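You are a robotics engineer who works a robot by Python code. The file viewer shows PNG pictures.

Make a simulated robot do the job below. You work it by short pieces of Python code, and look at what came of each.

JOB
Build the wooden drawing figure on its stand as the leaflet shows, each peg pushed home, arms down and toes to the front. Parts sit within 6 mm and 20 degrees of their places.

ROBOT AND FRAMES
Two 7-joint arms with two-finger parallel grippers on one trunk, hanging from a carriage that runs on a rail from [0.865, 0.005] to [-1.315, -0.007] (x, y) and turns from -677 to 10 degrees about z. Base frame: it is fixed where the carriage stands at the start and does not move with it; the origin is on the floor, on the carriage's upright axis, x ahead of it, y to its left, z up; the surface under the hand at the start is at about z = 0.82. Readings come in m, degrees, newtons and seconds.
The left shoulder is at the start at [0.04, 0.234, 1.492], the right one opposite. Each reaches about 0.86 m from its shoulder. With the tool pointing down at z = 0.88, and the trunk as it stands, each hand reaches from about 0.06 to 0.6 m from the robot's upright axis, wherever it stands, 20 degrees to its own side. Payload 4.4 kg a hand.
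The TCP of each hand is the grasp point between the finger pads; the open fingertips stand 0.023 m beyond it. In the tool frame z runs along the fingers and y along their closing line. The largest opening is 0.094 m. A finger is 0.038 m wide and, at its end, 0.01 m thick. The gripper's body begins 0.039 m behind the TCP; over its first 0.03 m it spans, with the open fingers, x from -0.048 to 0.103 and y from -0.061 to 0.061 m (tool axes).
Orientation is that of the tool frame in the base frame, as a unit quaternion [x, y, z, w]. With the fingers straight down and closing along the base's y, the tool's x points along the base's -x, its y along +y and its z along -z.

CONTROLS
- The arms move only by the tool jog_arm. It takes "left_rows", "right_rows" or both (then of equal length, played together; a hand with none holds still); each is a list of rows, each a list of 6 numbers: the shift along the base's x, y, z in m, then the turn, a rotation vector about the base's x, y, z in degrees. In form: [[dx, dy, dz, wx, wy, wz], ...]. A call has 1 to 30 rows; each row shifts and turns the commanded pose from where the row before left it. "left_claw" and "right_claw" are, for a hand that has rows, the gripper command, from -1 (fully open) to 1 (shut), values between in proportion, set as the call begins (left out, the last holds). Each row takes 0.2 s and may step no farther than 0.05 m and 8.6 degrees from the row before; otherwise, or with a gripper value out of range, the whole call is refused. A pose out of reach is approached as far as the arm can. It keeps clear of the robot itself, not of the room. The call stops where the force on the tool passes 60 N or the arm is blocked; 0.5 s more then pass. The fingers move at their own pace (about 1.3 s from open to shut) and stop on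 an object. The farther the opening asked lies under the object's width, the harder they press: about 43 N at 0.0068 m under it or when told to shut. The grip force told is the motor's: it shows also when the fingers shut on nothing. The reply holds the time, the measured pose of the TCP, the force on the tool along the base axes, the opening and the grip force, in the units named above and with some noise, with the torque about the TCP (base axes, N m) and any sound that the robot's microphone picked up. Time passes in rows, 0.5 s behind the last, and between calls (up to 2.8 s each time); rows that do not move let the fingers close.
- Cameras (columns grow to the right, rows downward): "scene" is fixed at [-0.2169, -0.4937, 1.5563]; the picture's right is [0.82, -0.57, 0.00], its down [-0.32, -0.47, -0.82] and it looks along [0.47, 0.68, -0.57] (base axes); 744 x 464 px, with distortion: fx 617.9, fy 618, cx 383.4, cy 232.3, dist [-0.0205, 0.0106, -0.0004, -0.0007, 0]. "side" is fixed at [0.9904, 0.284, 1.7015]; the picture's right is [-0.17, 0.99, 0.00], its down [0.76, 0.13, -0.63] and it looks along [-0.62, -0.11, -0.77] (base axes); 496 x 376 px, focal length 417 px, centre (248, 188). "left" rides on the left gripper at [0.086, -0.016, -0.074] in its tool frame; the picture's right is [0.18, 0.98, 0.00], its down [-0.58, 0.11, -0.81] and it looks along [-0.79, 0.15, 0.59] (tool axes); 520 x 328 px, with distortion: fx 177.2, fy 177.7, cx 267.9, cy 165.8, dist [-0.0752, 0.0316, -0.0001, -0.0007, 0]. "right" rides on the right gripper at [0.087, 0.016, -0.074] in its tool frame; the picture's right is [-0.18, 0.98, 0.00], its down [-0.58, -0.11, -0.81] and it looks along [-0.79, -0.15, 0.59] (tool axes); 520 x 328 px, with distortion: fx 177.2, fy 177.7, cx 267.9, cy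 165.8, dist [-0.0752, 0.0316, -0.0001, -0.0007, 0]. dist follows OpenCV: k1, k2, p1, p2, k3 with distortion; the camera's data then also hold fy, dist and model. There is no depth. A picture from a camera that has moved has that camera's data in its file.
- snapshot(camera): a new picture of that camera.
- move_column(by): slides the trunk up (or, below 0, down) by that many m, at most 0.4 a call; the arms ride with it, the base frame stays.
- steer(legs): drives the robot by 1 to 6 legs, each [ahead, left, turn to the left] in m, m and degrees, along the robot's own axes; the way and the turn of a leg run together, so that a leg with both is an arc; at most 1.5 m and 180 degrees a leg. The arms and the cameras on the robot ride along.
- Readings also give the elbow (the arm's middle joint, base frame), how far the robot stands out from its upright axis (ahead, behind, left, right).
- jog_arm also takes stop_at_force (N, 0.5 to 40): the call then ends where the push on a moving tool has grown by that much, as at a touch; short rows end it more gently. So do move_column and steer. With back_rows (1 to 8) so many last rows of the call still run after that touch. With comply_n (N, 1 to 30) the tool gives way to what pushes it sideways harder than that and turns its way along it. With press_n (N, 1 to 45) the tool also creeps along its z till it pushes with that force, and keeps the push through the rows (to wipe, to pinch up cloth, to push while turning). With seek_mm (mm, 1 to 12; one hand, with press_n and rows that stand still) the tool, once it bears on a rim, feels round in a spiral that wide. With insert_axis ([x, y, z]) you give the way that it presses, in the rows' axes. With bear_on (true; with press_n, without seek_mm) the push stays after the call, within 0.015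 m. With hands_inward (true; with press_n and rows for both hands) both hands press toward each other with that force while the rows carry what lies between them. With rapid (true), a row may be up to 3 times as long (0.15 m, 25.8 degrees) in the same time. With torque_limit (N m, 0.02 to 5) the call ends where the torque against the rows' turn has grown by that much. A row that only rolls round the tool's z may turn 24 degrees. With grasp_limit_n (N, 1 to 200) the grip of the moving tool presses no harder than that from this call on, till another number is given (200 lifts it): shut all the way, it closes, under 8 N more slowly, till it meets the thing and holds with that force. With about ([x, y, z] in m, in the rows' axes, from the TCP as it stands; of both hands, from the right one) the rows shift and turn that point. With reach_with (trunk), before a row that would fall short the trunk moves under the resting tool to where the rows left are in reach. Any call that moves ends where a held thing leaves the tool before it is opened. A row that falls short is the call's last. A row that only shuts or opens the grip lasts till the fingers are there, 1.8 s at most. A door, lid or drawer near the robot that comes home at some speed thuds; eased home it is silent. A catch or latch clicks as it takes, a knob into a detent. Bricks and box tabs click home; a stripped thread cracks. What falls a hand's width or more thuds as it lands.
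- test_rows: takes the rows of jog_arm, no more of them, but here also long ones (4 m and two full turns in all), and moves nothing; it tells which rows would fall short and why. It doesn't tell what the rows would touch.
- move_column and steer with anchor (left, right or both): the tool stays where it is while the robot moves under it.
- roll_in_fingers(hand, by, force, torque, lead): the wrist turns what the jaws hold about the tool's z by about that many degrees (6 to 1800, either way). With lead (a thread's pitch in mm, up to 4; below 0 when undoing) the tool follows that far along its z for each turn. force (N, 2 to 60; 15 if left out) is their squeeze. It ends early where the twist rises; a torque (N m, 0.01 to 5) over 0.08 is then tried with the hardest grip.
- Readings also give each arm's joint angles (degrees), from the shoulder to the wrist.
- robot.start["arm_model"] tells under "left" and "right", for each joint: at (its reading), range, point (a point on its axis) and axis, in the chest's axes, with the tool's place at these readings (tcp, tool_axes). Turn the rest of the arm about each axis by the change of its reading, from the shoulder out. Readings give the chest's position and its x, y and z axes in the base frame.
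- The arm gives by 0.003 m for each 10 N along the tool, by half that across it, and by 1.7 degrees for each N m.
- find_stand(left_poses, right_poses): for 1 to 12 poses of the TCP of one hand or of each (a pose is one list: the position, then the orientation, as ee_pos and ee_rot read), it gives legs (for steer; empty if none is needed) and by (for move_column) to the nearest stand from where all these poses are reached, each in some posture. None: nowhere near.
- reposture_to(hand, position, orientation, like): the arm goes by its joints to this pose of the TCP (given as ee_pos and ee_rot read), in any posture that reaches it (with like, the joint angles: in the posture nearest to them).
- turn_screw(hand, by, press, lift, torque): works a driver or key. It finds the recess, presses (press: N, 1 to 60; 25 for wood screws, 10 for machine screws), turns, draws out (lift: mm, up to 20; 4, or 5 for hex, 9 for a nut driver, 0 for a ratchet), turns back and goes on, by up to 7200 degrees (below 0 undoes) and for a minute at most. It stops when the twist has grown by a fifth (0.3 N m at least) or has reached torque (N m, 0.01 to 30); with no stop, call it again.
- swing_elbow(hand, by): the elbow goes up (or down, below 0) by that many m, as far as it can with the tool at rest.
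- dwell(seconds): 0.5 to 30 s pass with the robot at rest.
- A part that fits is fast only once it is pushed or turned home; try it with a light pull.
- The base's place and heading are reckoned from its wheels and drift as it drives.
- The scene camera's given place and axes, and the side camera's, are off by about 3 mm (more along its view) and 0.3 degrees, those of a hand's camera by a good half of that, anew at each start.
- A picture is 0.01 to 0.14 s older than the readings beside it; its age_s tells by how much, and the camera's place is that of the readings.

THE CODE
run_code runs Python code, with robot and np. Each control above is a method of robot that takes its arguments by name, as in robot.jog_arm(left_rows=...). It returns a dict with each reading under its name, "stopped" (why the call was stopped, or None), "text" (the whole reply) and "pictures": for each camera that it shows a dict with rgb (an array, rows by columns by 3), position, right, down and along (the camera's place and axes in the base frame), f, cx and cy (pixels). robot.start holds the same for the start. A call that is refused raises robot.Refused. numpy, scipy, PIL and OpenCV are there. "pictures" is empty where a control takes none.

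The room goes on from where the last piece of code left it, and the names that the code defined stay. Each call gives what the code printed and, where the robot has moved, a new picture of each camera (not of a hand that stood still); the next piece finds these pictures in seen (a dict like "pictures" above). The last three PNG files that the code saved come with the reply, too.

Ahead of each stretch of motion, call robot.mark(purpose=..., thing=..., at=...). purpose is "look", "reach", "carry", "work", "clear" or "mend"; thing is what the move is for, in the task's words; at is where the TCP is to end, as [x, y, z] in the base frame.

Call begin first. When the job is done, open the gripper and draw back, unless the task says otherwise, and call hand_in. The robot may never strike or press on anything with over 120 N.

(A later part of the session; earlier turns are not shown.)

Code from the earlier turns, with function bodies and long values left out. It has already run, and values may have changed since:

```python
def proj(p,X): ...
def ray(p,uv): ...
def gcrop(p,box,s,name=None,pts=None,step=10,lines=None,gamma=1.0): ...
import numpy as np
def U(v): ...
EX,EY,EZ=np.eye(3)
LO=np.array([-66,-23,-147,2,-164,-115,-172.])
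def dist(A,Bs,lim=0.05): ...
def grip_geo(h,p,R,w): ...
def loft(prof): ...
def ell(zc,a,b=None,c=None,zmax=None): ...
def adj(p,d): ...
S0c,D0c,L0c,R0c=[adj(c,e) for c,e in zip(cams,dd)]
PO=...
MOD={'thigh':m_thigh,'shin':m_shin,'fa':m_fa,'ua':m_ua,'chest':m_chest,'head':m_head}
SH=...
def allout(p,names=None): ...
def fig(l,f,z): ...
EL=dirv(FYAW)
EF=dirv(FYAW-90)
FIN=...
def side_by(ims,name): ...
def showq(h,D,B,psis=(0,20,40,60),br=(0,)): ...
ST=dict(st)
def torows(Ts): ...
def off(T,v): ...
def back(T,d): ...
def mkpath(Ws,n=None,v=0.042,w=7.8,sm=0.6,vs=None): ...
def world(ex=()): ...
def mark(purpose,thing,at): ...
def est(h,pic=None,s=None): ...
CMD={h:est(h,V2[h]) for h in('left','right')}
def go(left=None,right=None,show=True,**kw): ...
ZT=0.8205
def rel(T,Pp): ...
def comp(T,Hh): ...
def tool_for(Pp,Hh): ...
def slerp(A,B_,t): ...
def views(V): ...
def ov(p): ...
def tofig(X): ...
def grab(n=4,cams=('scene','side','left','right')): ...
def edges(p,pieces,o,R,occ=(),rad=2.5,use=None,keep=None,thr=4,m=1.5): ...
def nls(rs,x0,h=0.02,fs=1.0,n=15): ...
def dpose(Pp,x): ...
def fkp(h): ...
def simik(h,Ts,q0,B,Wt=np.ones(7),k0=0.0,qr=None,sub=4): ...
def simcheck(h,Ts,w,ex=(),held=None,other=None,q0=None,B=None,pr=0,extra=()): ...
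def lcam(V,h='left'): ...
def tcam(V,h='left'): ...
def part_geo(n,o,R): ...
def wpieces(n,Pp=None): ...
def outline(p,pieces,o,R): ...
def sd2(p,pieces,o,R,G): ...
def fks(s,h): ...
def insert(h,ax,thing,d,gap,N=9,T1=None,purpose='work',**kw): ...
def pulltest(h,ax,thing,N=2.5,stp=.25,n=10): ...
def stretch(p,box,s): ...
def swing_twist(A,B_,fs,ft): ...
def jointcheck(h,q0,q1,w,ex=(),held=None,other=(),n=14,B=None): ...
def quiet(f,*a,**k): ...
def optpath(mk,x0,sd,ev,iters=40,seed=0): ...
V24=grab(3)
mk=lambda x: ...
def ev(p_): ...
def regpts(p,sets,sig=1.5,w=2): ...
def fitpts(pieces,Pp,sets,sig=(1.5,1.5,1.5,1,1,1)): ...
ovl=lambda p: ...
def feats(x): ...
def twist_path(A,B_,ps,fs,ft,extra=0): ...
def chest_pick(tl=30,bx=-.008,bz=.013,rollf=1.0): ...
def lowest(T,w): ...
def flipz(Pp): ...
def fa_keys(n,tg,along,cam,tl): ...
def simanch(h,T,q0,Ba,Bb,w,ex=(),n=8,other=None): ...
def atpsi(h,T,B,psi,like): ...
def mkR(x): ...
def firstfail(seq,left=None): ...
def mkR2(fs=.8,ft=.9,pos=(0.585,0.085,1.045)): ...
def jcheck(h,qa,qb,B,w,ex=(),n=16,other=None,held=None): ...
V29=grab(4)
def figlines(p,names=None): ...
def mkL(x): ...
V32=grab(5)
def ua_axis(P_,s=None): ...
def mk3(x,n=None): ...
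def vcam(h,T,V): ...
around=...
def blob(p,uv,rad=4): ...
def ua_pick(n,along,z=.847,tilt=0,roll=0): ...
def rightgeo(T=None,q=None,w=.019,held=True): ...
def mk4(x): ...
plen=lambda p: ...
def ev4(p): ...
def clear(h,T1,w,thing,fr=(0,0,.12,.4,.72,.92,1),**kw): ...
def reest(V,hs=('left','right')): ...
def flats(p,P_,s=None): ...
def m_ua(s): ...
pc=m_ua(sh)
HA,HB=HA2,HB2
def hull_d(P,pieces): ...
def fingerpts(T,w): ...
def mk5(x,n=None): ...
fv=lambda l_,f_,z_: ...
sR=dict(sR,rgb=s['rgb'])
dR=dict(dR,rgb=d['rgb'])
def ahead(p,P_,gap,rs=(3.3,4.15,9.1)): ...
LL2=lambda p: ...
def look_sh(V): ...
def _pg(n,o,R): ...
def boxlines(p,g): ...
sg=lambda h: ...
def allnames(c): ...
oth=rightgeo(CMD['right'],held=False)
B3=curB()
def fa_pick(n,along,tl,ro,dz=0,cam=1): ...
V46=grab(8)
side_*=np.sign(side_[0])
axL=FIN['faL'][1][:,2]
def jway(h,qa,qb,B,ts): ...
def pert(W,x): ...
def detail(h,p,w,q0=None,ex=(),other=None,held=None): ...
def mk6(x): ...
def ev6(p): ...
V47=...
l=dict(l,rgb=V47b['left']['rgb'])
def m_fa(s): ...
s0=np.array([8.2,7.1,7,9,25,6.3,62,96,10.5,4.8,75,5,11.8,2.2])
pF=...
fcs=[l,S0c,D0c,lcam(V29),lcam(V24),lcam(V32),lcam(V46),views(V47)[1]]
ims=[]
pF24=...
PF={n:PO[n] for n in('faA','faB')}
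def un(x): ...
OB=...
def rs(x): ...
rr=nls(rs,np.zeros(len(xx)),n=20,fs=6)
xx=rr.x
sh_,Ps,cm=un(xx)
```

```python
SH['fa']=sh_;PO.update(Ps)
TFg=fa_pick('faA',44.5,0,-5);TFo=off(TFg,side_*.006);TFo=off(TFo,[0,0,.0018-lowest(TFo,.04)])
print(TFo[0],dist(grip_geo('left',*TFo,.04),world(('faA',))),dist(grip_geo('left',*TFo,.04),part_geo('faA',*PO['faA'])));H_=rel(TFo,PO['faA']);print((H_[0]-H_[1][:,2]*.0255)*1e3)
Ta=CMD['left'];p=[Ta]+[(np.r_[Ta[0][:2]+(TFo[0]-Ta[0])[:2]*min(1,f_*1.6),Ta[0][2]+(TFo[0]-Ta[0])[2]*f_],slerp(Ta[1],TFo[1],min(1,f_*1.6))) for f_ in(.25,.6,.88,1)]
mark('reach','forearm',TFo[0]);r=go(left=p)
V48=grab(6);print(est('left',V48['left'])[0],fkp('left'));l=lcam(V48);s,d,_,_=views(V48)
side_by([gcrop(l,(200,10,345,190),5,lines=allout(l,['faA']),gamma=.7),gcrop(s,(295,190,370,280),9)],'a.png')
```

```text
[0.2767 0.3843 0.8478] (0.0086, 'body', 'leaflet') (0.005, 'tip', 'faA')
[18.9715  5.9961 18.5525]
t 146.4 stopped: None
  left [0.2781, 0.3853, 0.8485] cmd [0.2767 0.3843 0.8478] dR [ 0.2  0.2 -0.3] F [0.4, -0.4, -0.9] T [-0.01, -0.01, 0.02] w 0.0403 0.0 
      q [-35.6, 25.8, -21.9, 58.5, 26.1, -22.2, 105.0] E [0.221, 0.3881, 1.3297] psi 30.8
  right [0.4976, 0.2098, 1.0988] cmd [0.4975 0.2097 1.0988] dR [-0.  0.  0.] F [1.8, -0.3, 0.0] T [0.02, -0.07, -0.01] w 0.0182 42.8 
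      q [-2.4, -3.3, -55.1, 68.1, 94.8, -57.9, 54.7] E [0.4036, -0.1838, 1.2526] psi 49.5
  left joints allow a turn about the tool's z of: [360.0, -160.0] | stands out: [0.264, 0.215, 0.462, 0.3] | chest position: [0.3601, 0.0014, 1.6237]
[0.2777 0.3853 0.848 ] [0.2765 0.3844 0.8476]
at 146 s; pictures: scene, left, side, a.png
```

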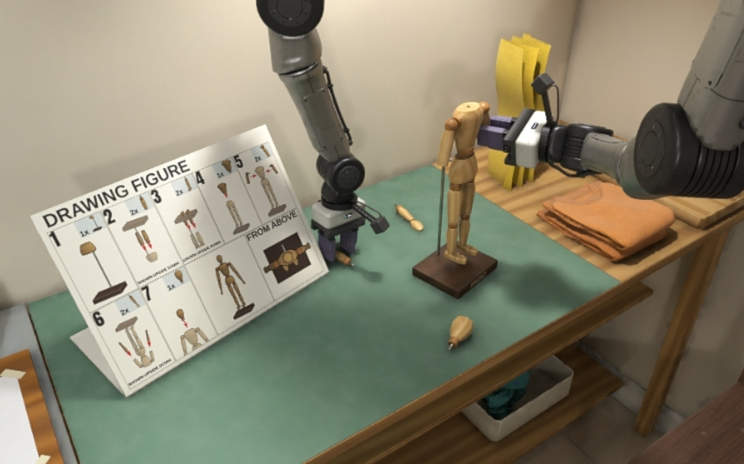

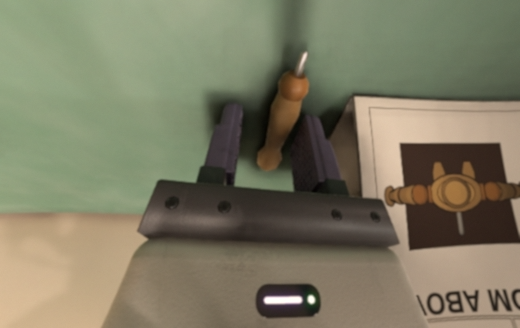

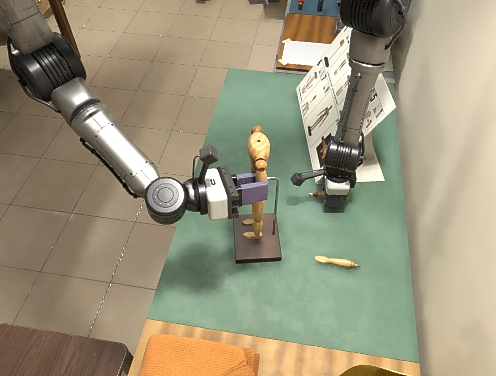

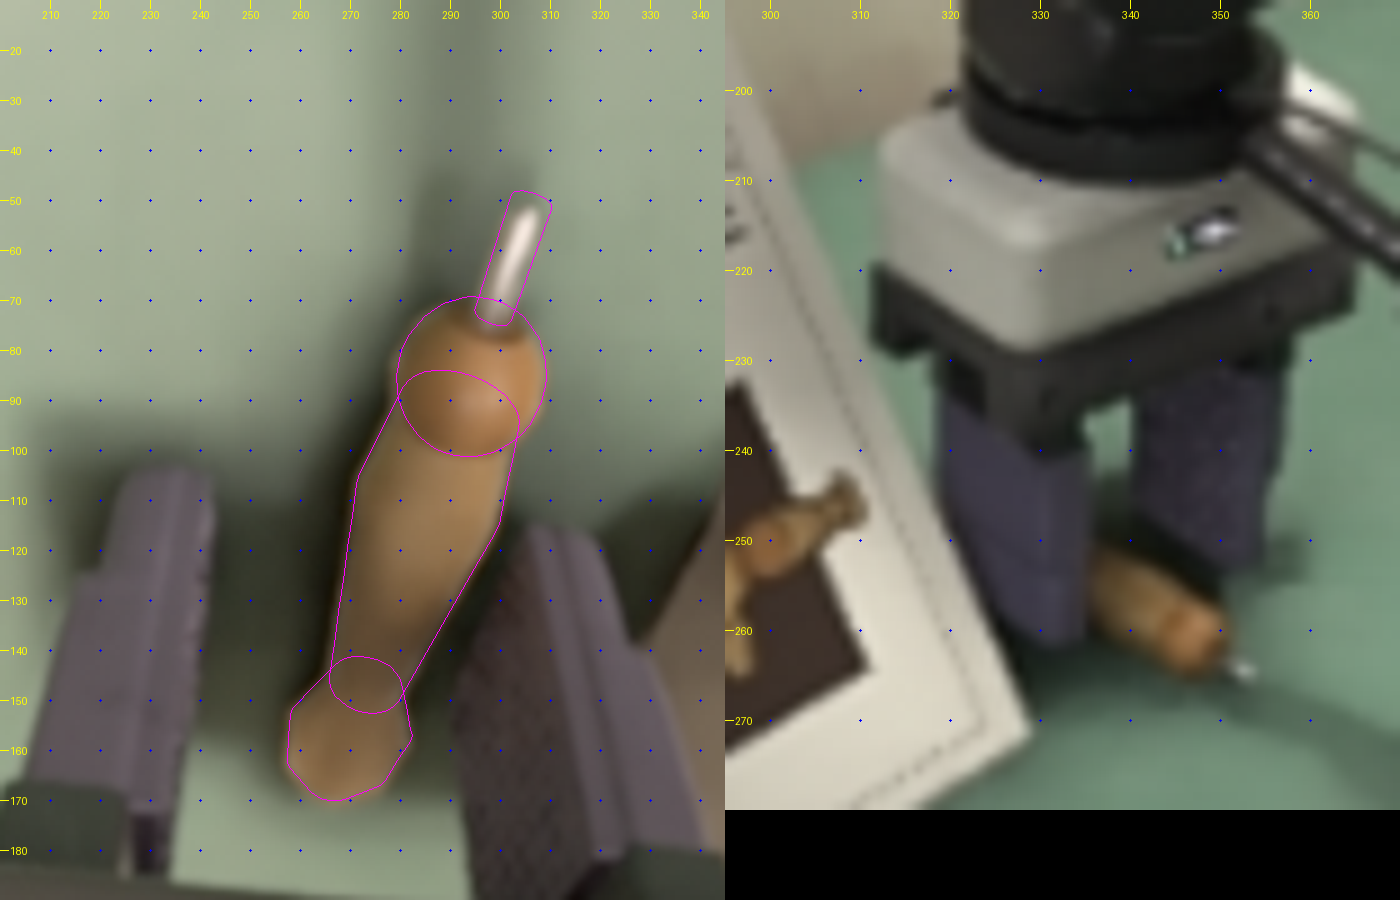

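```python
Te=est('left',V48['left']);Ta=((Te[0]*2+fkp('left')+CMD['left'][0])/4,CMD['left'][1]);T2=off(Ta,[0,0,-.0017])
mark('reach','forearm',T2[0]);r=go(left=[Ta,off(Ta,[0,0,-.001]),T2,T2,T2,T2,T2],left_claw=1)
V49=grab(10);tc=tcam(V49);HF=rel(T2,PO['faA']);HF=(HF[0]*[1,0,1],HF[1]);pcf=m_fa(SH['fa'])
s,d,_,_=views(V49)
side_by([gcrop(tc,(235,35,320,180),6.5,lines=outline(tc,pcf,*HF),gamma=.6,step=5),gcrop(tc,(235,35,320,180),6.5,gamma=.6,step=5),gcrop(d,(303,180,358,210),12,lines=outline(d,pcf,*comp(T2,HF)))],'a.png')
```

```text
t 147.7 stopped: None
  left [0.2768, 0.3839, 0.8452] cmd [0.2772 0.3848 0.8462] dR [ 0.2  0.2 -0.3] F [-0.2, 0.7, 0.5] T [-0.02, 0.04, 0.01] w 0.0154 43.0 
      q [-35.2, 25.6, -22.2, 57.7, 26.4, -21.8, 104.7] E [0.2255, 0.3866, 1.3265] psi 30.9
  right [0.4976, 0.2098, 1.0988] cmd [0.4975 0.2097 1.0988] dR [-0.  0.  0.] F [1.2, 0.5, 0.5] T [0.02, -0.01, -0.03] w 0.0182 42.9 
      q [-2.4, -3.2, -55.1, 68.1, 94.8, -57.9, 54.7] E [0.4036, -0.1838, 1.2526] psi 49.5
  left_mean force: [-0.3, 0.03, 1.15] | right_mean force: [1.24, 0.32, -0.11] | left joints allow a turn about the tool's z of: [360.0, -210.0] | stands out: [0.264, 0.213, 0.461, 0.3] | chest position: [0.3601, 0.0015, 1.6237]
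at 148 s; pictures: scene, left, side, a.png
```

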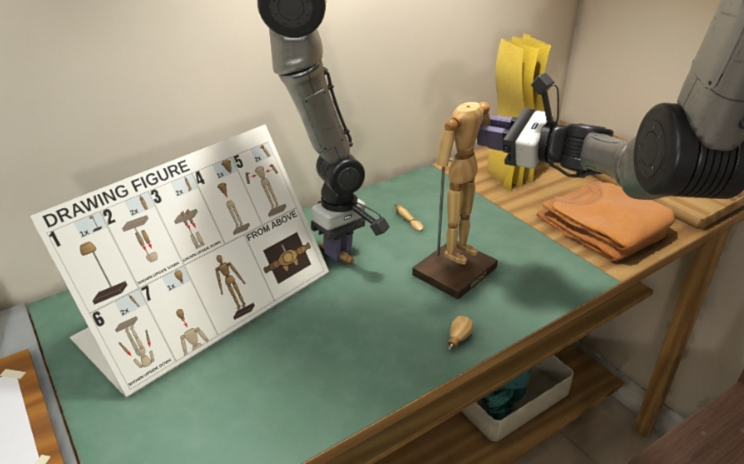

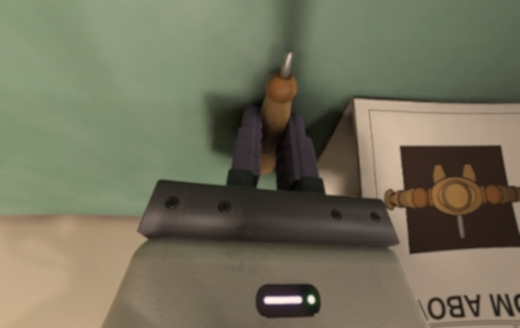

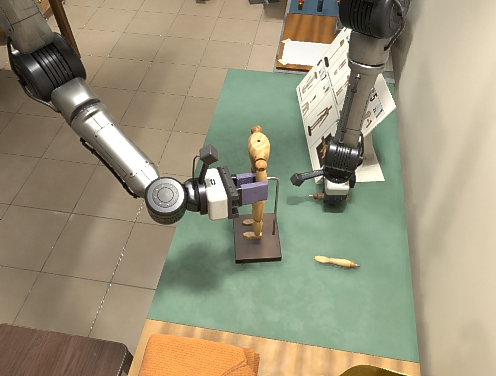

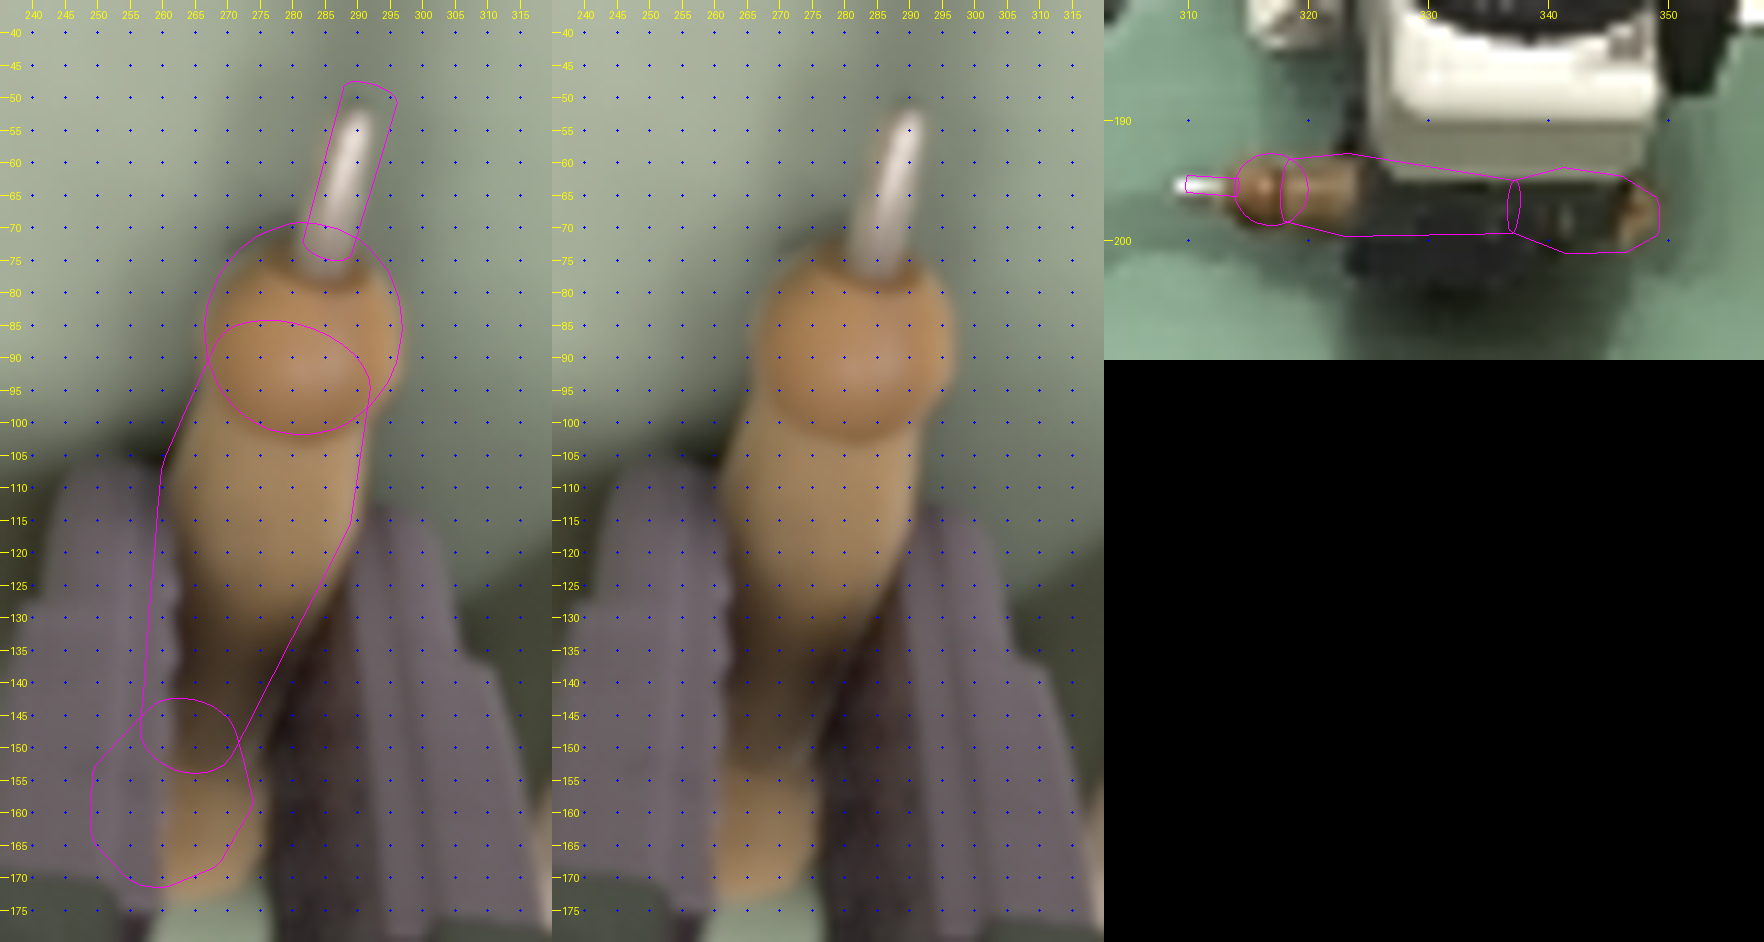

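```python
pF2=[(265.8,89),(268,80),(272,75),(293.5,77.5),(296.7,85),(296.3,92),(294,96.5),(264.5,97),(261,107),(291.3,102),(290,116),(286,127),(281.5,136),(276.3,147),(276,162),(274,169),(268,172.8),(262,173.5),(290.3,50.5),(282,64),(290.8,66)]
HF=fitpts(pcf,HF,[(tc,pF2,2)],sig=(2,1,.8,3,1,2));print(HF[0],HF[1].T,(HF[0]-HF[1][:,2]*.0255)*1e3)
# where the hole is: from the right hand's hold and the figure model
PAw=comp(est('right',V49['right']),HA);c,dv=ua_axis(PAw);print('hole by right hand',tofig(c+dv*SH['ua'][6]*1e-3),'root',tofig(PAw[0]),'model',tofig(FIN['faL'][0]))
FLt=(FIN['faL'][0],FIN['faL'][1]);TFi=tool_for(FLt,HF);print(TFi[1][:,2],dist(grip_geo('left',*TFi,.024),oth))
TFpre=off(TFi,-axL*.018+[0,.001,0])
showq('left',{'pre':TFpre},B3,psis=(50,60,70,80))
Ta=est('left',V49['left']);Ta=((Ta[0]*3+fkp('left'))/4,CMD['left'][1]);CMD['left']=Ta
L1=off(Ta,[.012,0,.03]);Wo=off(back(TFpre,.02),-EF*.025-axL*.008)
qa=simik('left',[Ta,L1],ST['left_joint angles'],B3)[-1]
W0=jway('left',qa,atpsi('left',Wo,B3,65,np.array([10,32,-60,67,88,-102,40])),B3,(.35,.7));print([W[0] for W in W0],[W[1][:,2] for W in W0])
def mk7(x): return mkpath([Ta,L1,pert(W0[0],x[:6]),pert(W0[1],x[6:12]),Wo,off(TFpre,-axL*.004),TFpre],vs=[.022,.042,.042,.035,.018,.006])
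def ev7(p):
    qs,ca,cg,err=detail('left',p,.016,ex=('faA',),other=oth,held=('faA',HF))
    return min(ca.min(),.035)+min(cg[3:-5].min(),.022)-.03*plen(p)-.0004*len(p)-.002*max(0,20-np.abs(qs[:,5]).min())-.002*max(0,9-(qs-LO).min())-err
q7_,_=simcheck('left',mk7(np.zeros(12)),.016,ex=('faA',),other=oth,held=('faA',HF),pr=2)
x7=optpath(mk7,np.zeros(12),np.array([10,10,10,5,5,5]*2),ev7,iters=150)
p7=mk7(x7);q7_,_=simcheck('left',p7,.016,ex=('faA',),other=oth,held=('faA',HF),pr=2);print(plen(p7),np.linalg.norm(p7[-1][0]-p7[0][0]));print(detail('left',p7,.016,ex=('faA',),other=oth,held=('faA',HF))[1:])
```

```text
res [ 0.5 -0.   0.2  0.6  1.1  1.   0.3  1.6  1.  -0.3 -0.3  0.8  0.  -0.3 -1.2  1.8  1.2 -0.5 -1.   1.1  0.7]
[ 0.0442 -0.0005  0.0141] [[-0.0658 -0.0637 -0.9958]
 [ 0.0351  0.9972 -0.0661]
 [ 0.9972 -0.0393 -0.0634]] [18.7557  0.4961 15.7411]
hole by right hand [61.9449  0.2069  5.1289] root [35.9604 -0.1009 67.9452] model [62.6627  0.      6.9739]
[-0.9092 -0.294  -0.2949] (0.0074, 'rail', 'rail')
pre       |    4   26  -44   67   76 -111   36 y0.39 |    9   30  -54   67   84 -105   37 y0.40 |   14   32  -66   67   92  -99   37 y0.42 |   20   34  -77   67  100  -93   36 y0.42
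[array([0.3787, 0.3108, 0.873 ]), array([0.4645, 0.266 , 0.9331])] [array([-0.4114, -0.2143, -0.8859]), array([-0.7189, -0.3303, -0.6116])]
left n 20 step 0.027 7.5 err 0.0010 maxdq 6 minmargin 5 min|q6| 22 qend [   6   28  -47   67   79 -109   37] psi 53 
    grip (-0.0169, 'cam', 'thighB', 9) arm (0.0165, 'wrist', 'yellow', 17) part (-0.007, 'faA', 'rod', 11) other (-0.0031, 'cam', 'tip', 13)
[[ -35   26  -22   58   26  -22  105]
 [ -39   27  -20   66   25  -26  107]
 [ -34   31  -27   71   34  -37  100]
 [ -24   32  -35   69   45  -49   88]
 [ -17   32  -38   68   54  -61   76]
 [ -10   32  -41   67   61  -72   64]
 [  -4   30  -44   65   67  -84   54]
 [   1   30  -45   65   73  -96   44]
 [   6   30  -47   64   78 -108   35]
 [   7   28  -48   65   79 -110   35]
 [   6   28  -47   67   79 -109   37]]
opt [-10.148  25.098 -15.133 -21.239  -7.218 -12.508   9.809  39.664 -32.586 -22.096 -10.06    4.427] 0.01701961969208805
left n 21 step 0.034 7.5 err 0.0010 maxdq 13 minmargin 11 min|q6| 22 qend [  11   31  -59   67   88 -103   37] psi 64 
    grip (0.0085, 'body', 'leaflet', 0) arm (0.016, 'wrist', 'yellow', 18) part (0.0054, 'faA peg', 'uaA', 21) other (0.0078, 'faA peg', 'tip', 21)
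[[ -35   26  -22   58   26  -22  105]
 [ -39   27  -20   66   25  -26  107]
 [ -34   34  -31   67   40  -27   96]
 [ -25   38  -43   64   65  -29   72]
 [ -19   36  -45   57   79  -38   48]
 [ -12   33  -46   51   86  -51   32]
 [  -4   31  -47   46   90  -67   21]
 [   3   31  -51   48   90  -81   21]
 [   9   33  -56   58   88  -94   29]
 [  12   32  -59   64   88 -104   34]
 [  11   31  -59   67   88 -103   37]]
0.4060126068792721 0.34197539871105576
(array([0.0456, 0.0495, 0.06  , 0.06  , 0.06  , 0.06  , 0.06  , 0.06  , 0.06  , 0.06  , 0.06  , 0.06  , 0.06  , 0.06  , 0.06  , 0.0571, 0.0392, 0.0193, 0.016 ,
       0.0294, 0.0371, 0.038 ]), array([0.0085, 0.0113, 0.0188, 0.0302, 0.0434, 0.05  , 0.05  , 0.05  , 0.05  , 0.047 , 0.0346, 0.0223, 0.0239, 0.0251, 0.0317, 0.0332, 0.042 , 0.0322, 0.0143,
       0.0101, 0.0068, 0.0054]), np.float64(2.1015337824778313e-09))
at 148 s; pictures: none, as the robot has not moved
```

```python
TFpre=off(TFi,-axL*.0175+[-.0008,.0008,0])
def mk7(x):
    Wo=pert(off(back(TFpre,.004),-EF*.02-axL*.014),x[12:18])
    return mkpath([Ta,L1,pert(W0[0],x[:6]),pert(W0[1],x[6:12]),Wo,off(TFpre,-axL*.005),TFpre],vs=[.022,.042,.042,.035,.018,.006])
x7=optpath(mk7,np.r_[x7[:12],np.zeros(6)],np.array([8,8,8,4,4,4]*2+[3,3,3,2,2,2]),ev7,iters=150,seed=1)
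p7=mk7(x7);q7_,_=simcheck('left',p7,.016,ex=('faA',),other=oth,held=('faA',HF),pr=2);print(plen(p7));print(detail('left',p7,.016,ex=('faA',),other=oth,held=('faA',HF))[1:])
print([round((np.vstack(wpieces('faA',comp(T_,HF)))[:,2].min()-ZT)*1e3) for T_ in p7]);print(np.round([T_[0] for T_ in p7],3))
print(robot.test_rows(left_rows=torows(p7))['text'])
```

```text
opt [-23.675  64.847  28.131 -31.828 -10.425 -15.226 -23.442  61.854  20.84  -29.351  -7.848   3.078 -17.934 -11.558  -6.856  -0.006  -2.589   0.762] 0.03777063081606384
left n 20 step 0.035 7.8 err 0.0010 maxdq 18 minmargin 14 min|q6| 22 qend [  13   32  -62   67   90 -101   38] psi 67 
    grip (0.0085, 'body', 'leaflet', 0) arm (0.0386, 'elbow', 'wall', 7) part (0.0047, 'faA peg', 'uaA', 20) other (0.0077, 'faA peg', 'tip', 20)
[[ -35   26  -22   58   26  -22  105]
 [ -39   28  -20   66   25  -26  107]
 [ -35   37  -33   69   45  -24   94]
 [ -27   43  -46   67   78  -24   62]
 [ -24   43  -44   63   94  -37   35]
 [ -18   41  -44   58   99  -51   20]
 [ -11   41  -48   58   99  -67   17]
 [  -2   39  -52   60   97  -81   19]
 [   7   36  -59   66   90  -91   31]
 [  12   32  -63   66   89 -100   36]
 [  13   32  -62   67   90 -101   38]]
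0.360978655926233
(array([0.0456, 0.0499, 0.06  , 0.06  , 0.06  , 0.045 , 0.0374, 0.0369, 0.0387, 0.0417, 0.0448, 0.0454, 0.0476, 0.053 , 0.0594, 0.06  , 0.06  , 0.0452, 0.0399,
       0.0386, 0.0388]), array([0.0085, 0.0115, 0.0193, 0.0296, 0.04  , 0.0498, 0.05  , 0.05  , 0.05  , 0.05  , 0.05  , 0.05  , 0.05  , 0.05  , 0.035 , 0.0231, 0.0181, 0.0156, 0.0129,
       0.0065, 0.0047]), np.float64(9.506149174812735e-09))
[1, 7, 23, 30, 30, 29, 29, 28, 28, 29, 32, 42, 56, 72, 87, 101, 116, 130, 141, 148, 150]
[[0.277 0.384 0.846]
 [0.279 0.384 0.852]
 [0.286 0.384 0.868]
 [0.295 0.383 0.878]
 [0.303 0.382 0.881]
 [0.312 0.381 0.885]
 [0.32  0.38  0.888]
 [0.328 0.379 0.891]
 [0.337 0.378 0.894]
 [0.345 0.377 0.897]
 [0.357 0.374 0.903]
 [0.377 0.363 0.915]
 [0.403 0.349 0.93 ]
 [0.428 0.334 0.946]
 [0.451 0.315 0.961]
 [0.471 0.29  0.976]
 [0.491 0.266 0.991]
 [0.509 0.245 1.004]
 [0.521 0.235 1.015]
 [0.526 0.232 1.022]
 [0.526 0.232 1.024]]
every row is in reach
at 148 s; pictures: scene, side
```

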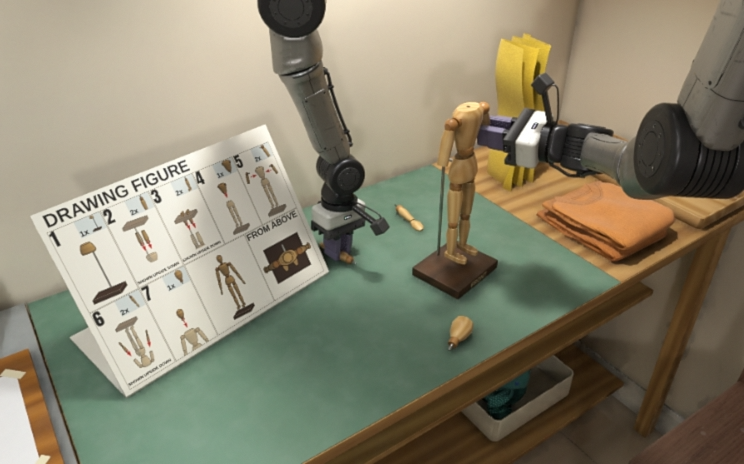

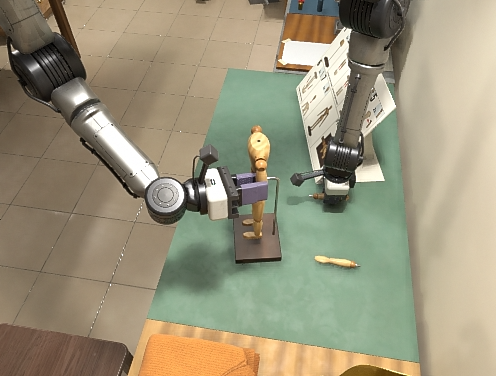

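```python
print(robot.test_rows(left_rows=torows(p7+[off(TFpre,axL*z_*1e-3) for z_ in(5,10,14,17,20,23,26,30)]))['text'])
```

```text
every row is in reach
at 148 s; pictures: scene, side
```

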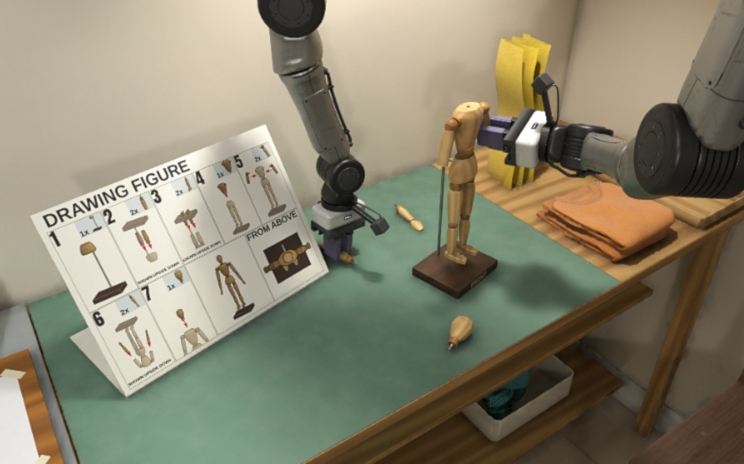

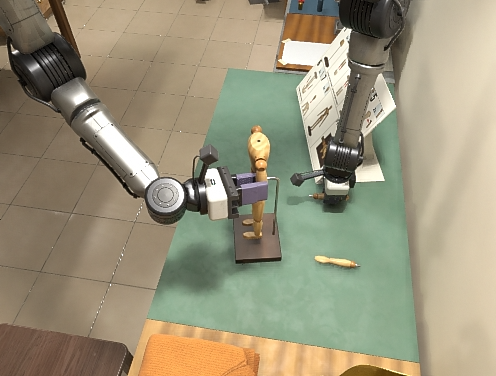

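```python
mark('carry','forearm',TFi[0]);r=go(left=p7)
V50=grab(12);reest(V50,('left',))
s,d,_,_=views(V50);l=lcam(V50);r_=lcam(V50,'right');s_=dict(sR,rgb=s['rgb']);d_=dict(dR,rgb=d['rgb'])
Pn=comp(est('left',V50['left']),HF);print(tofig(Pn[0]))
LL=lambda p:figlines(p)+outline(p,pcf,*Pn)
side_by([gcrop(l,(215,0,345,130),7,lines=LL(l),gamma=.7),gcrop(r_,(225,120,315,200),10,lines=LL(r_),gamma=.55)],'a.png')
side_by([around(s_,fig(65,0,-30),45,size=800,lines=LL(s_),gamma=.7),around(d_,fig(65,0,-10),35,size=800,lines=LL(d_),gamma=.7)],'b.png')
```

```text
t 152.0 stopped: None
  left [0.5281, 0.2323, 1.0228] cmd [0.5255 0.2318 1.0241] dR [-0.3 -0.4 -0.2] F [0.4, 1.0, -0.3] T [0.0, -0.02, -0.01] w 0.0154 42.6 
      q [13.9, 32.7, -65.2, 67.3, 91.7, -99.7, 37.1] E [0.4908, 0.4123, 1.307] psi 69.3
  right [0.4976, 0.2098, 1.0988] cmd [0.4975 0.2097 1.0988] dR [-0.  0.  0.] F [2.3, 1.1, -0.5] T [0.03, -0.06, 0.01] w 0.0182 43.3 
      q [-2.4, -3.2, -55.1, 68.3, 94.8, -57.9, 54.8] E [0.4073, -0.1847, 1.2512] psi 49.5
  left joints allow a turn about the tool's z of: [200.0, -130.0] | stands out: [0.368, 0.094, 0.494, 0.3] | chest position: [0.3601, 0.0014, 1.6233]
left off [ 0.0018  0.0005 -0.0007] [-0.2487 -0.5377 -0.1333]
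[ 68.221   -1.3094 -10.5849]
at 152 s; pictures: scene, left, side, a.png, b.png
```

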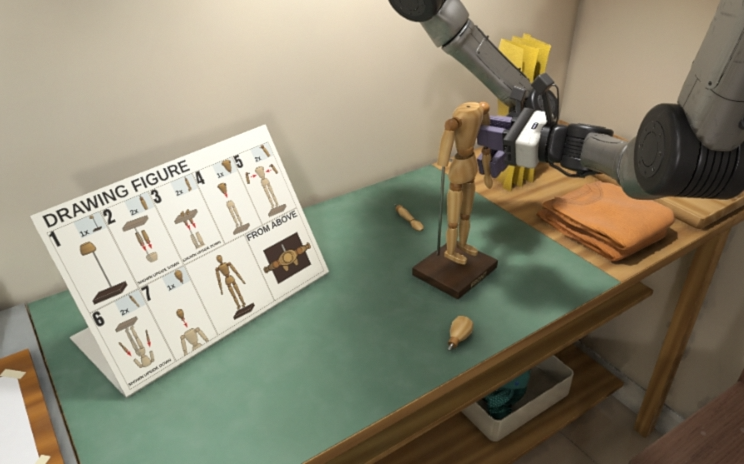

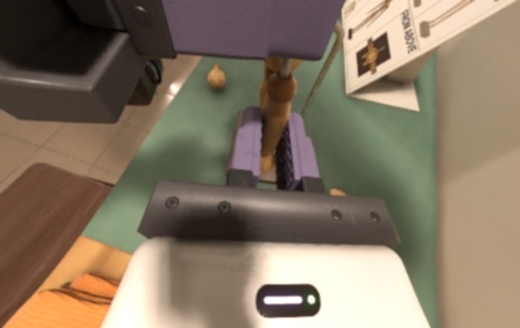

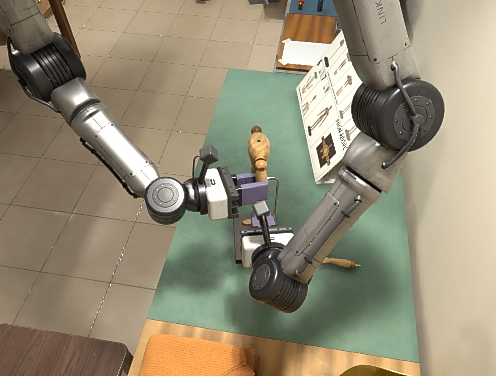

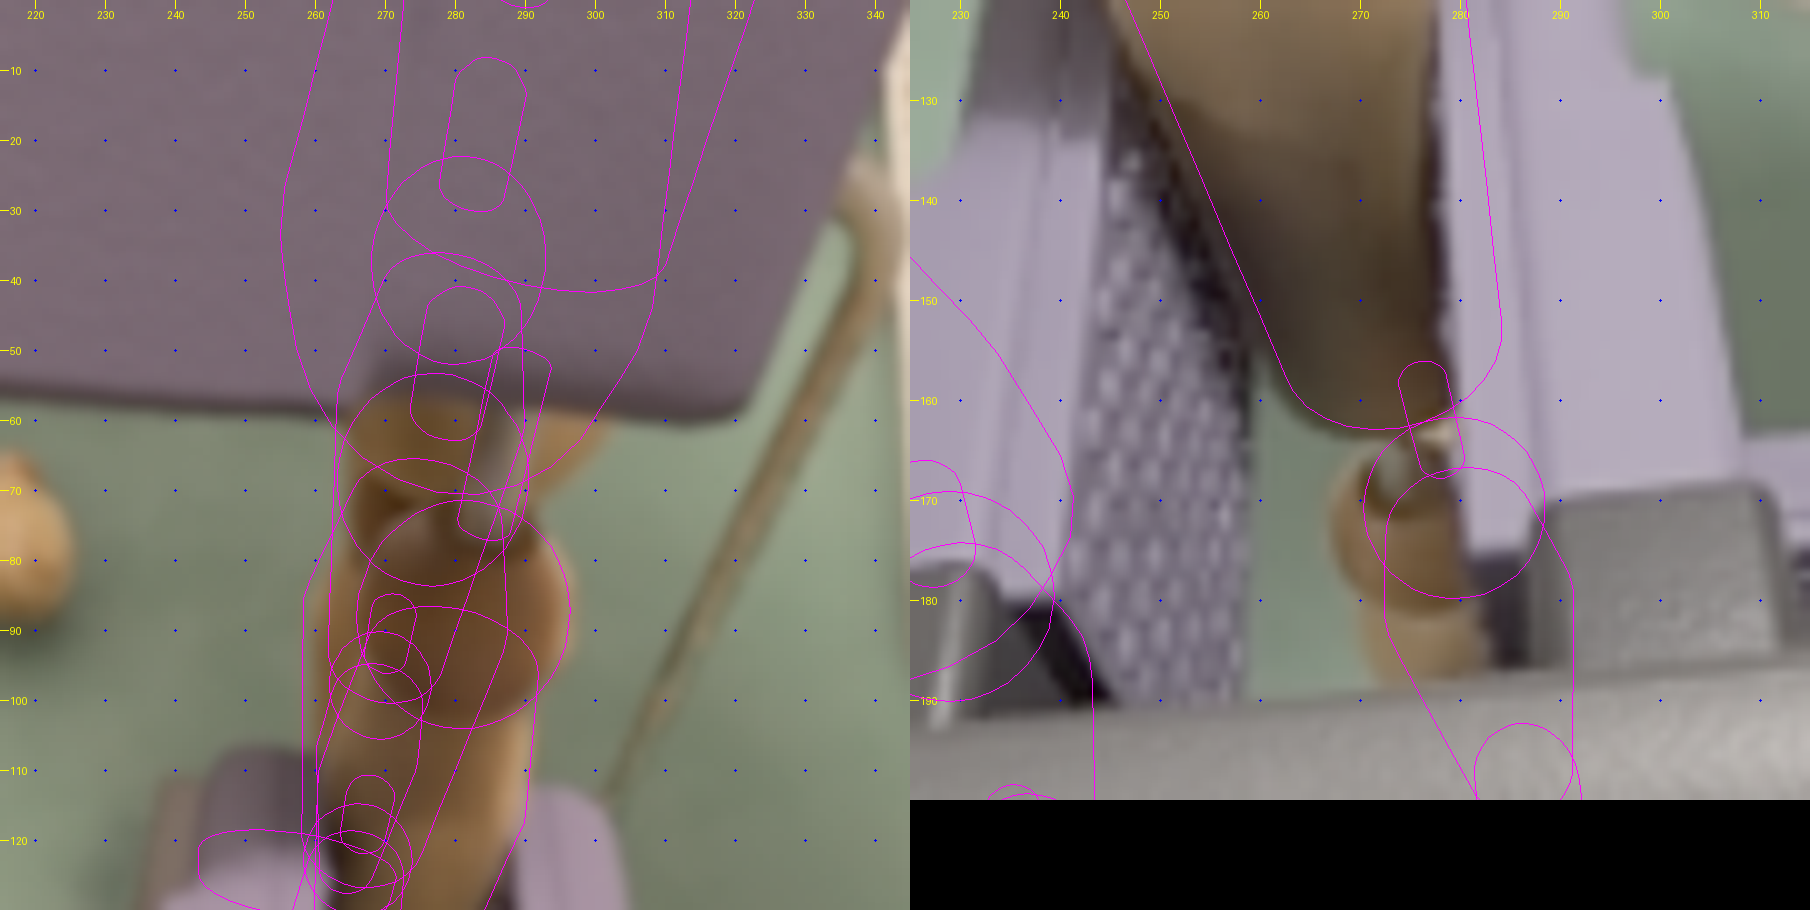

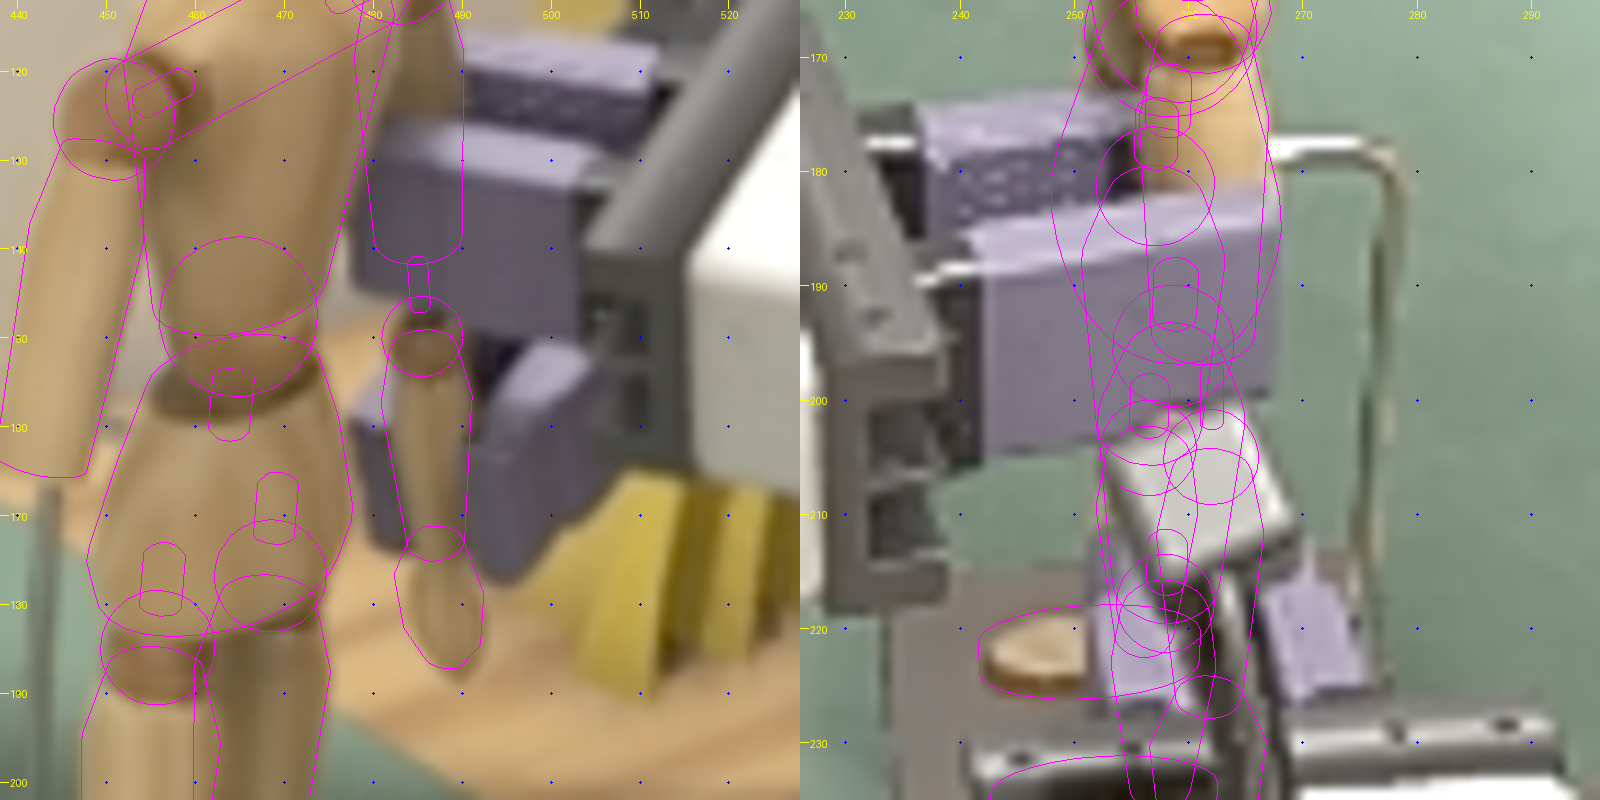

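```python
Tre=est('right',V50['right']);PAw=comp(Tre,HA);dRt=(FIN['uaL'][0]+EF*.0004)-PAw[0];PAw=off(PAw,dRt);rR=adj(r_,np.r_[dRt,0,0,0])
c,dv=ua_axis(PAw);HE=c+dv*SH['ua'][6]*1e-3;print('elbow hole',tofig(HE),dv@np.c_[EL,EF,EZ])
side_by([gcrop(s_,(472,138,502,194),16,gamma=.6,step=2,lines=None),gcrop(rR,(255,150,290,195),20,gamma=.55,step=2,lines=outline(rR,pc,*PAw)),gcrop(l,(245,30,345,120),7,gamma=.55,step=5)],'a.png')
```

```text
elbow hole [62.7122  0.6668  6.9949] [ 0.235   0.0039 -0.972 ]
at 152 s; pictures: a.png
```

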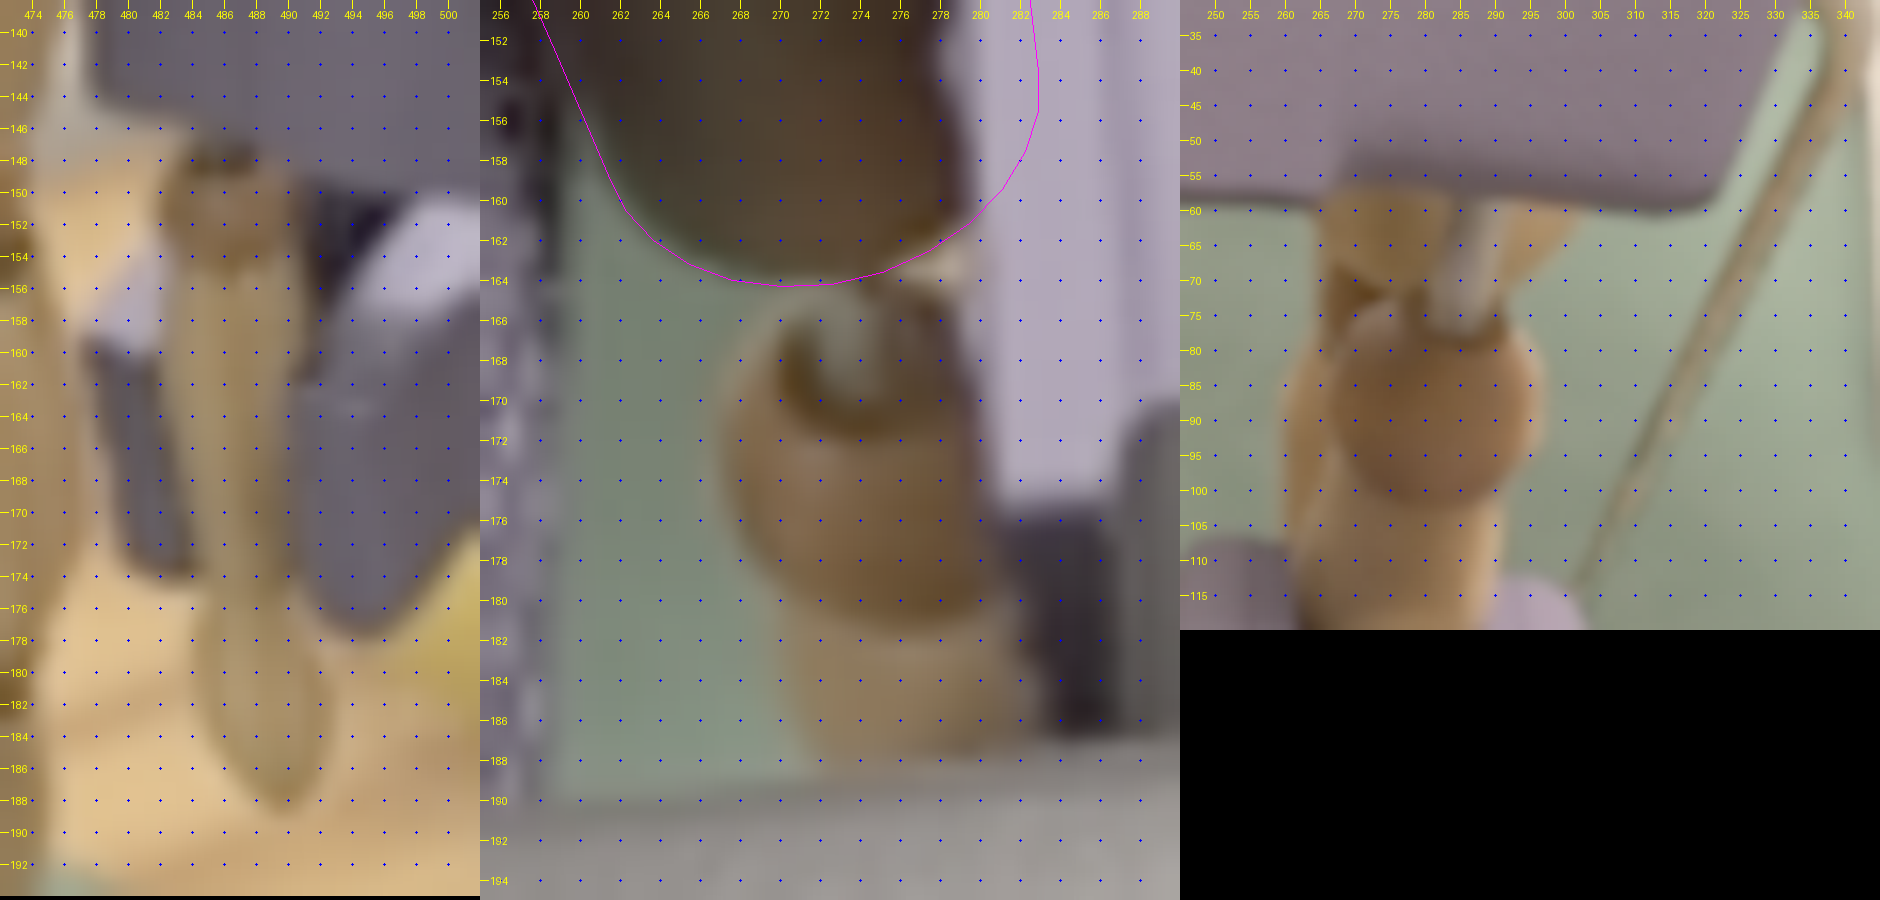

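```python
TrR=off(Tre,dRt)
def linedist(p,A,B_,uv):
    n=np.cross(A-p['position'],B_-p['position']);n=U(n);return np.array([ray(p,q)@n for q in uv])*p['f']
tp=lambda v:TrR[0]+TrR[1]@np.array(v)
pr_r=np.array([(266.6,173.5),(267.6,168.3),(270.5,165.2),(268.6,178),(269.8,183),(271.3,188)]);pr_b=np.array([(272,180.4),(276,181.5),(279.5,180.7)])
pr_s=np.array([(481.4,151),(483,147.5),(490.5,150.5),(482,159),(490.9,159),(483,166),(490.3,168),(484.6,173),(483.9,180),(492.9,182),(486,186.5),(489.7,189)])
def rs(x,w=(1,1,1,1)):
    P_=dpose(Pn,np.r_[x[:3]+x[3]*U(Pn[0]-l['position']),x[4:7]]);lc=adj(l,np.r_[x[:3]*1e-3,0,0,0])
    a=np.r_[sd2(rR,pcf,*P_,pr_r),sd2(rR,[pcf[1]],*P_,pr_b),proj(rR,P_[0])[0]-(274.3,168.2)]/.5
    b=sd2(s_,pcf,*P_,pr_s)/.5
    c_=np.r_[linedist(lc,tp([.019,.018,.0228]),tp([-.019,.018,.0228]),[(333,33),(328,45),(323.5,56)]),linedist(lc,tp([-.019,.018,.02]),tp([-.019,.019,-.01]),[(250,59.7),(310,61.3)])]/1.5
    d__=linedist(lc,fig(0,-42,-30),fig(0,-42,-200),[(333,49),(322,72),(312,93),(303,112)])/3
    return np.r_[a*w[0],b*w[1],c_*w[2],d__*w[3],x[:3]/2,x[3]/.7,x[4:7]/1.5]
Rl=FIN['faL'][1]
for w in((1,1,1,1),(1,1,0,0),(1,0,1,1),(0,1,1,1)):
    q=nls(lambda x:rs(x,w),np.zeros(7),fs=4);x=q.x;Pf=dpose(Pn,np.r_[x[:3]+x[3]*U(Pn[0]-l['position']),x[4:7]]);tip=Pf[0]+Pf[1][:,2]*.0115
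    print(w,x.round(2),'tip (out,back,up)',((tip-HE)@Rl*1e3).round(2),'root',((Pf[0]-HE)@Rl*1e3).round(2),np.degrees(Pf[1][:,2]@Rl)[:2])
    if w==(1,1,1,1): Pbest=Pf;print(np.round(q.fun,1))
```

```text
(1, 1, 1, 1) [-1.06 -2.4   1.53  0.7  -0.92  0.19 -0.3 ] tip (out,back,up) [-0.59  0.23 -5.36] root [ -0.58  -0.03 -16.86] [-0.0572  1.2865]
[ 0.6  0.2 -0.4  0.4 -1.6 -0.8 -0.2  0.4  0.2  0.5 -1.7  0.  -1.2  0.2 -1.  -1.2 -0.2 -1.6 -0.6 -0.8 -0.1  0.6  2.1  1.   1.1  1.1 -3.5 -1.2  0.6  0.5  0.4
  0.2 -0.5 -1.2  0.8  1.  -0.6  0.1 -0.2]
(1, 1, 0, 0) [-1.55 -2.07 -0.14  0.17 -0.81 -0.42 -0.38] tip (out,back,up) [-1.03  0.63 -6.63] root [ -0.89   0.36 -18.13] [-0.6694  1.341 ]
(1, 0, 1, 1) [-1.18 -2.57  1.83  0.7  -0.49 -1.09 -0.07] tip (out,back,up) [-0.94  0.05 -5.03] root [ -0.66  -0.17 -16.53] [-1.4061  1.1248]
(0, 1, 1, 1) [-1.62 -2.04  2.31  0.29 -2.43  1.16 -0.63] tip (out,back,up) [-0.22  0.93 -4.3 ] root [ -0.48   0.41 -15.79] [1.2508 2.5593]
at 152 s; pictures: none, as the robot has not moved
```

```python
r=insert('left',axL,'forearm',Rl@np.array([.0007,-.0003,0]),5.0,N=9)
V51=grab(8)
def look_fa(V):
    s,d,_,_=views(V);l=lcam(V);r_=lcam(V,'right');s_=dict(sR,rgb=s['rgb']);r2=adj(r_,np.r_[dRt,0,0,0])
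    L3=lambda p:outline(p,pcf,*FIN['faL'])+outline(p,pc,*FIN['uaL'])
    side_by([gcrop(s_,(462,95,512,195),9,gamma=.6,step=5,lines=L3(s_)),gcrop(r2,(250,145,295,195),14,gamma=.55,step=5,lines=L3(r2)),gcrop(l,(230,30,345,150),6,gamma=.55,step=5,lines=outline(tcam(V),pcf,*HF))],'a.png')
look_fa(V51)
```

```text
t 155.0 stopped: stopped in row 12 (left hand): the force on the tool changed by as much as was asked; the commanded pose now lies on the row's line, as far along as the tool got
  left [0.5232, 0.2334, 1.0402] cmd [0.5232 0.2334 1.0402] dR [ 0.  -0.1  0. ] F [1.3, 1.0, -1.8] T [0.09, 0.07, 0.02] w 0.0154 42.6 
      q [13.1, 35.1, -64.5, 72.7, 92.5, -99.9, 40.6] E [0.4838, 0.4265, 1.3118] psi 69.3
  right [0.4974, 0.2096, 1.0991] cmd [0.4975 0.2097 1.0988] dR [ 0.1 -0.1  0.2] F [1.2, -0.2, -1.8] T [-0.03, -0.13, 0.07] w 0.0182 42.9 
      q [-2.3, -3.2, -55.2, 68.4, 94.7, -58.0, 54.8] E [0.4073, -0.1845, 1.2486] psi 49.6
  left joints allow a turn about the tool's z of: [210.0, -130.0] | stands out: [0.363, 0.094, 0.508, 0.3] | chest position: [0.3602, 0.0015, 1.6233] | heard: snap | stopped in row 12 (left hand): the force on the tool changed by as much as was asked; the commanded pose now lies on the row's line, as far along as the tool got
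travel 16.9 expected 17.3, force along -2.1
at 155 s; pictures: scene, left, side, a.png
```

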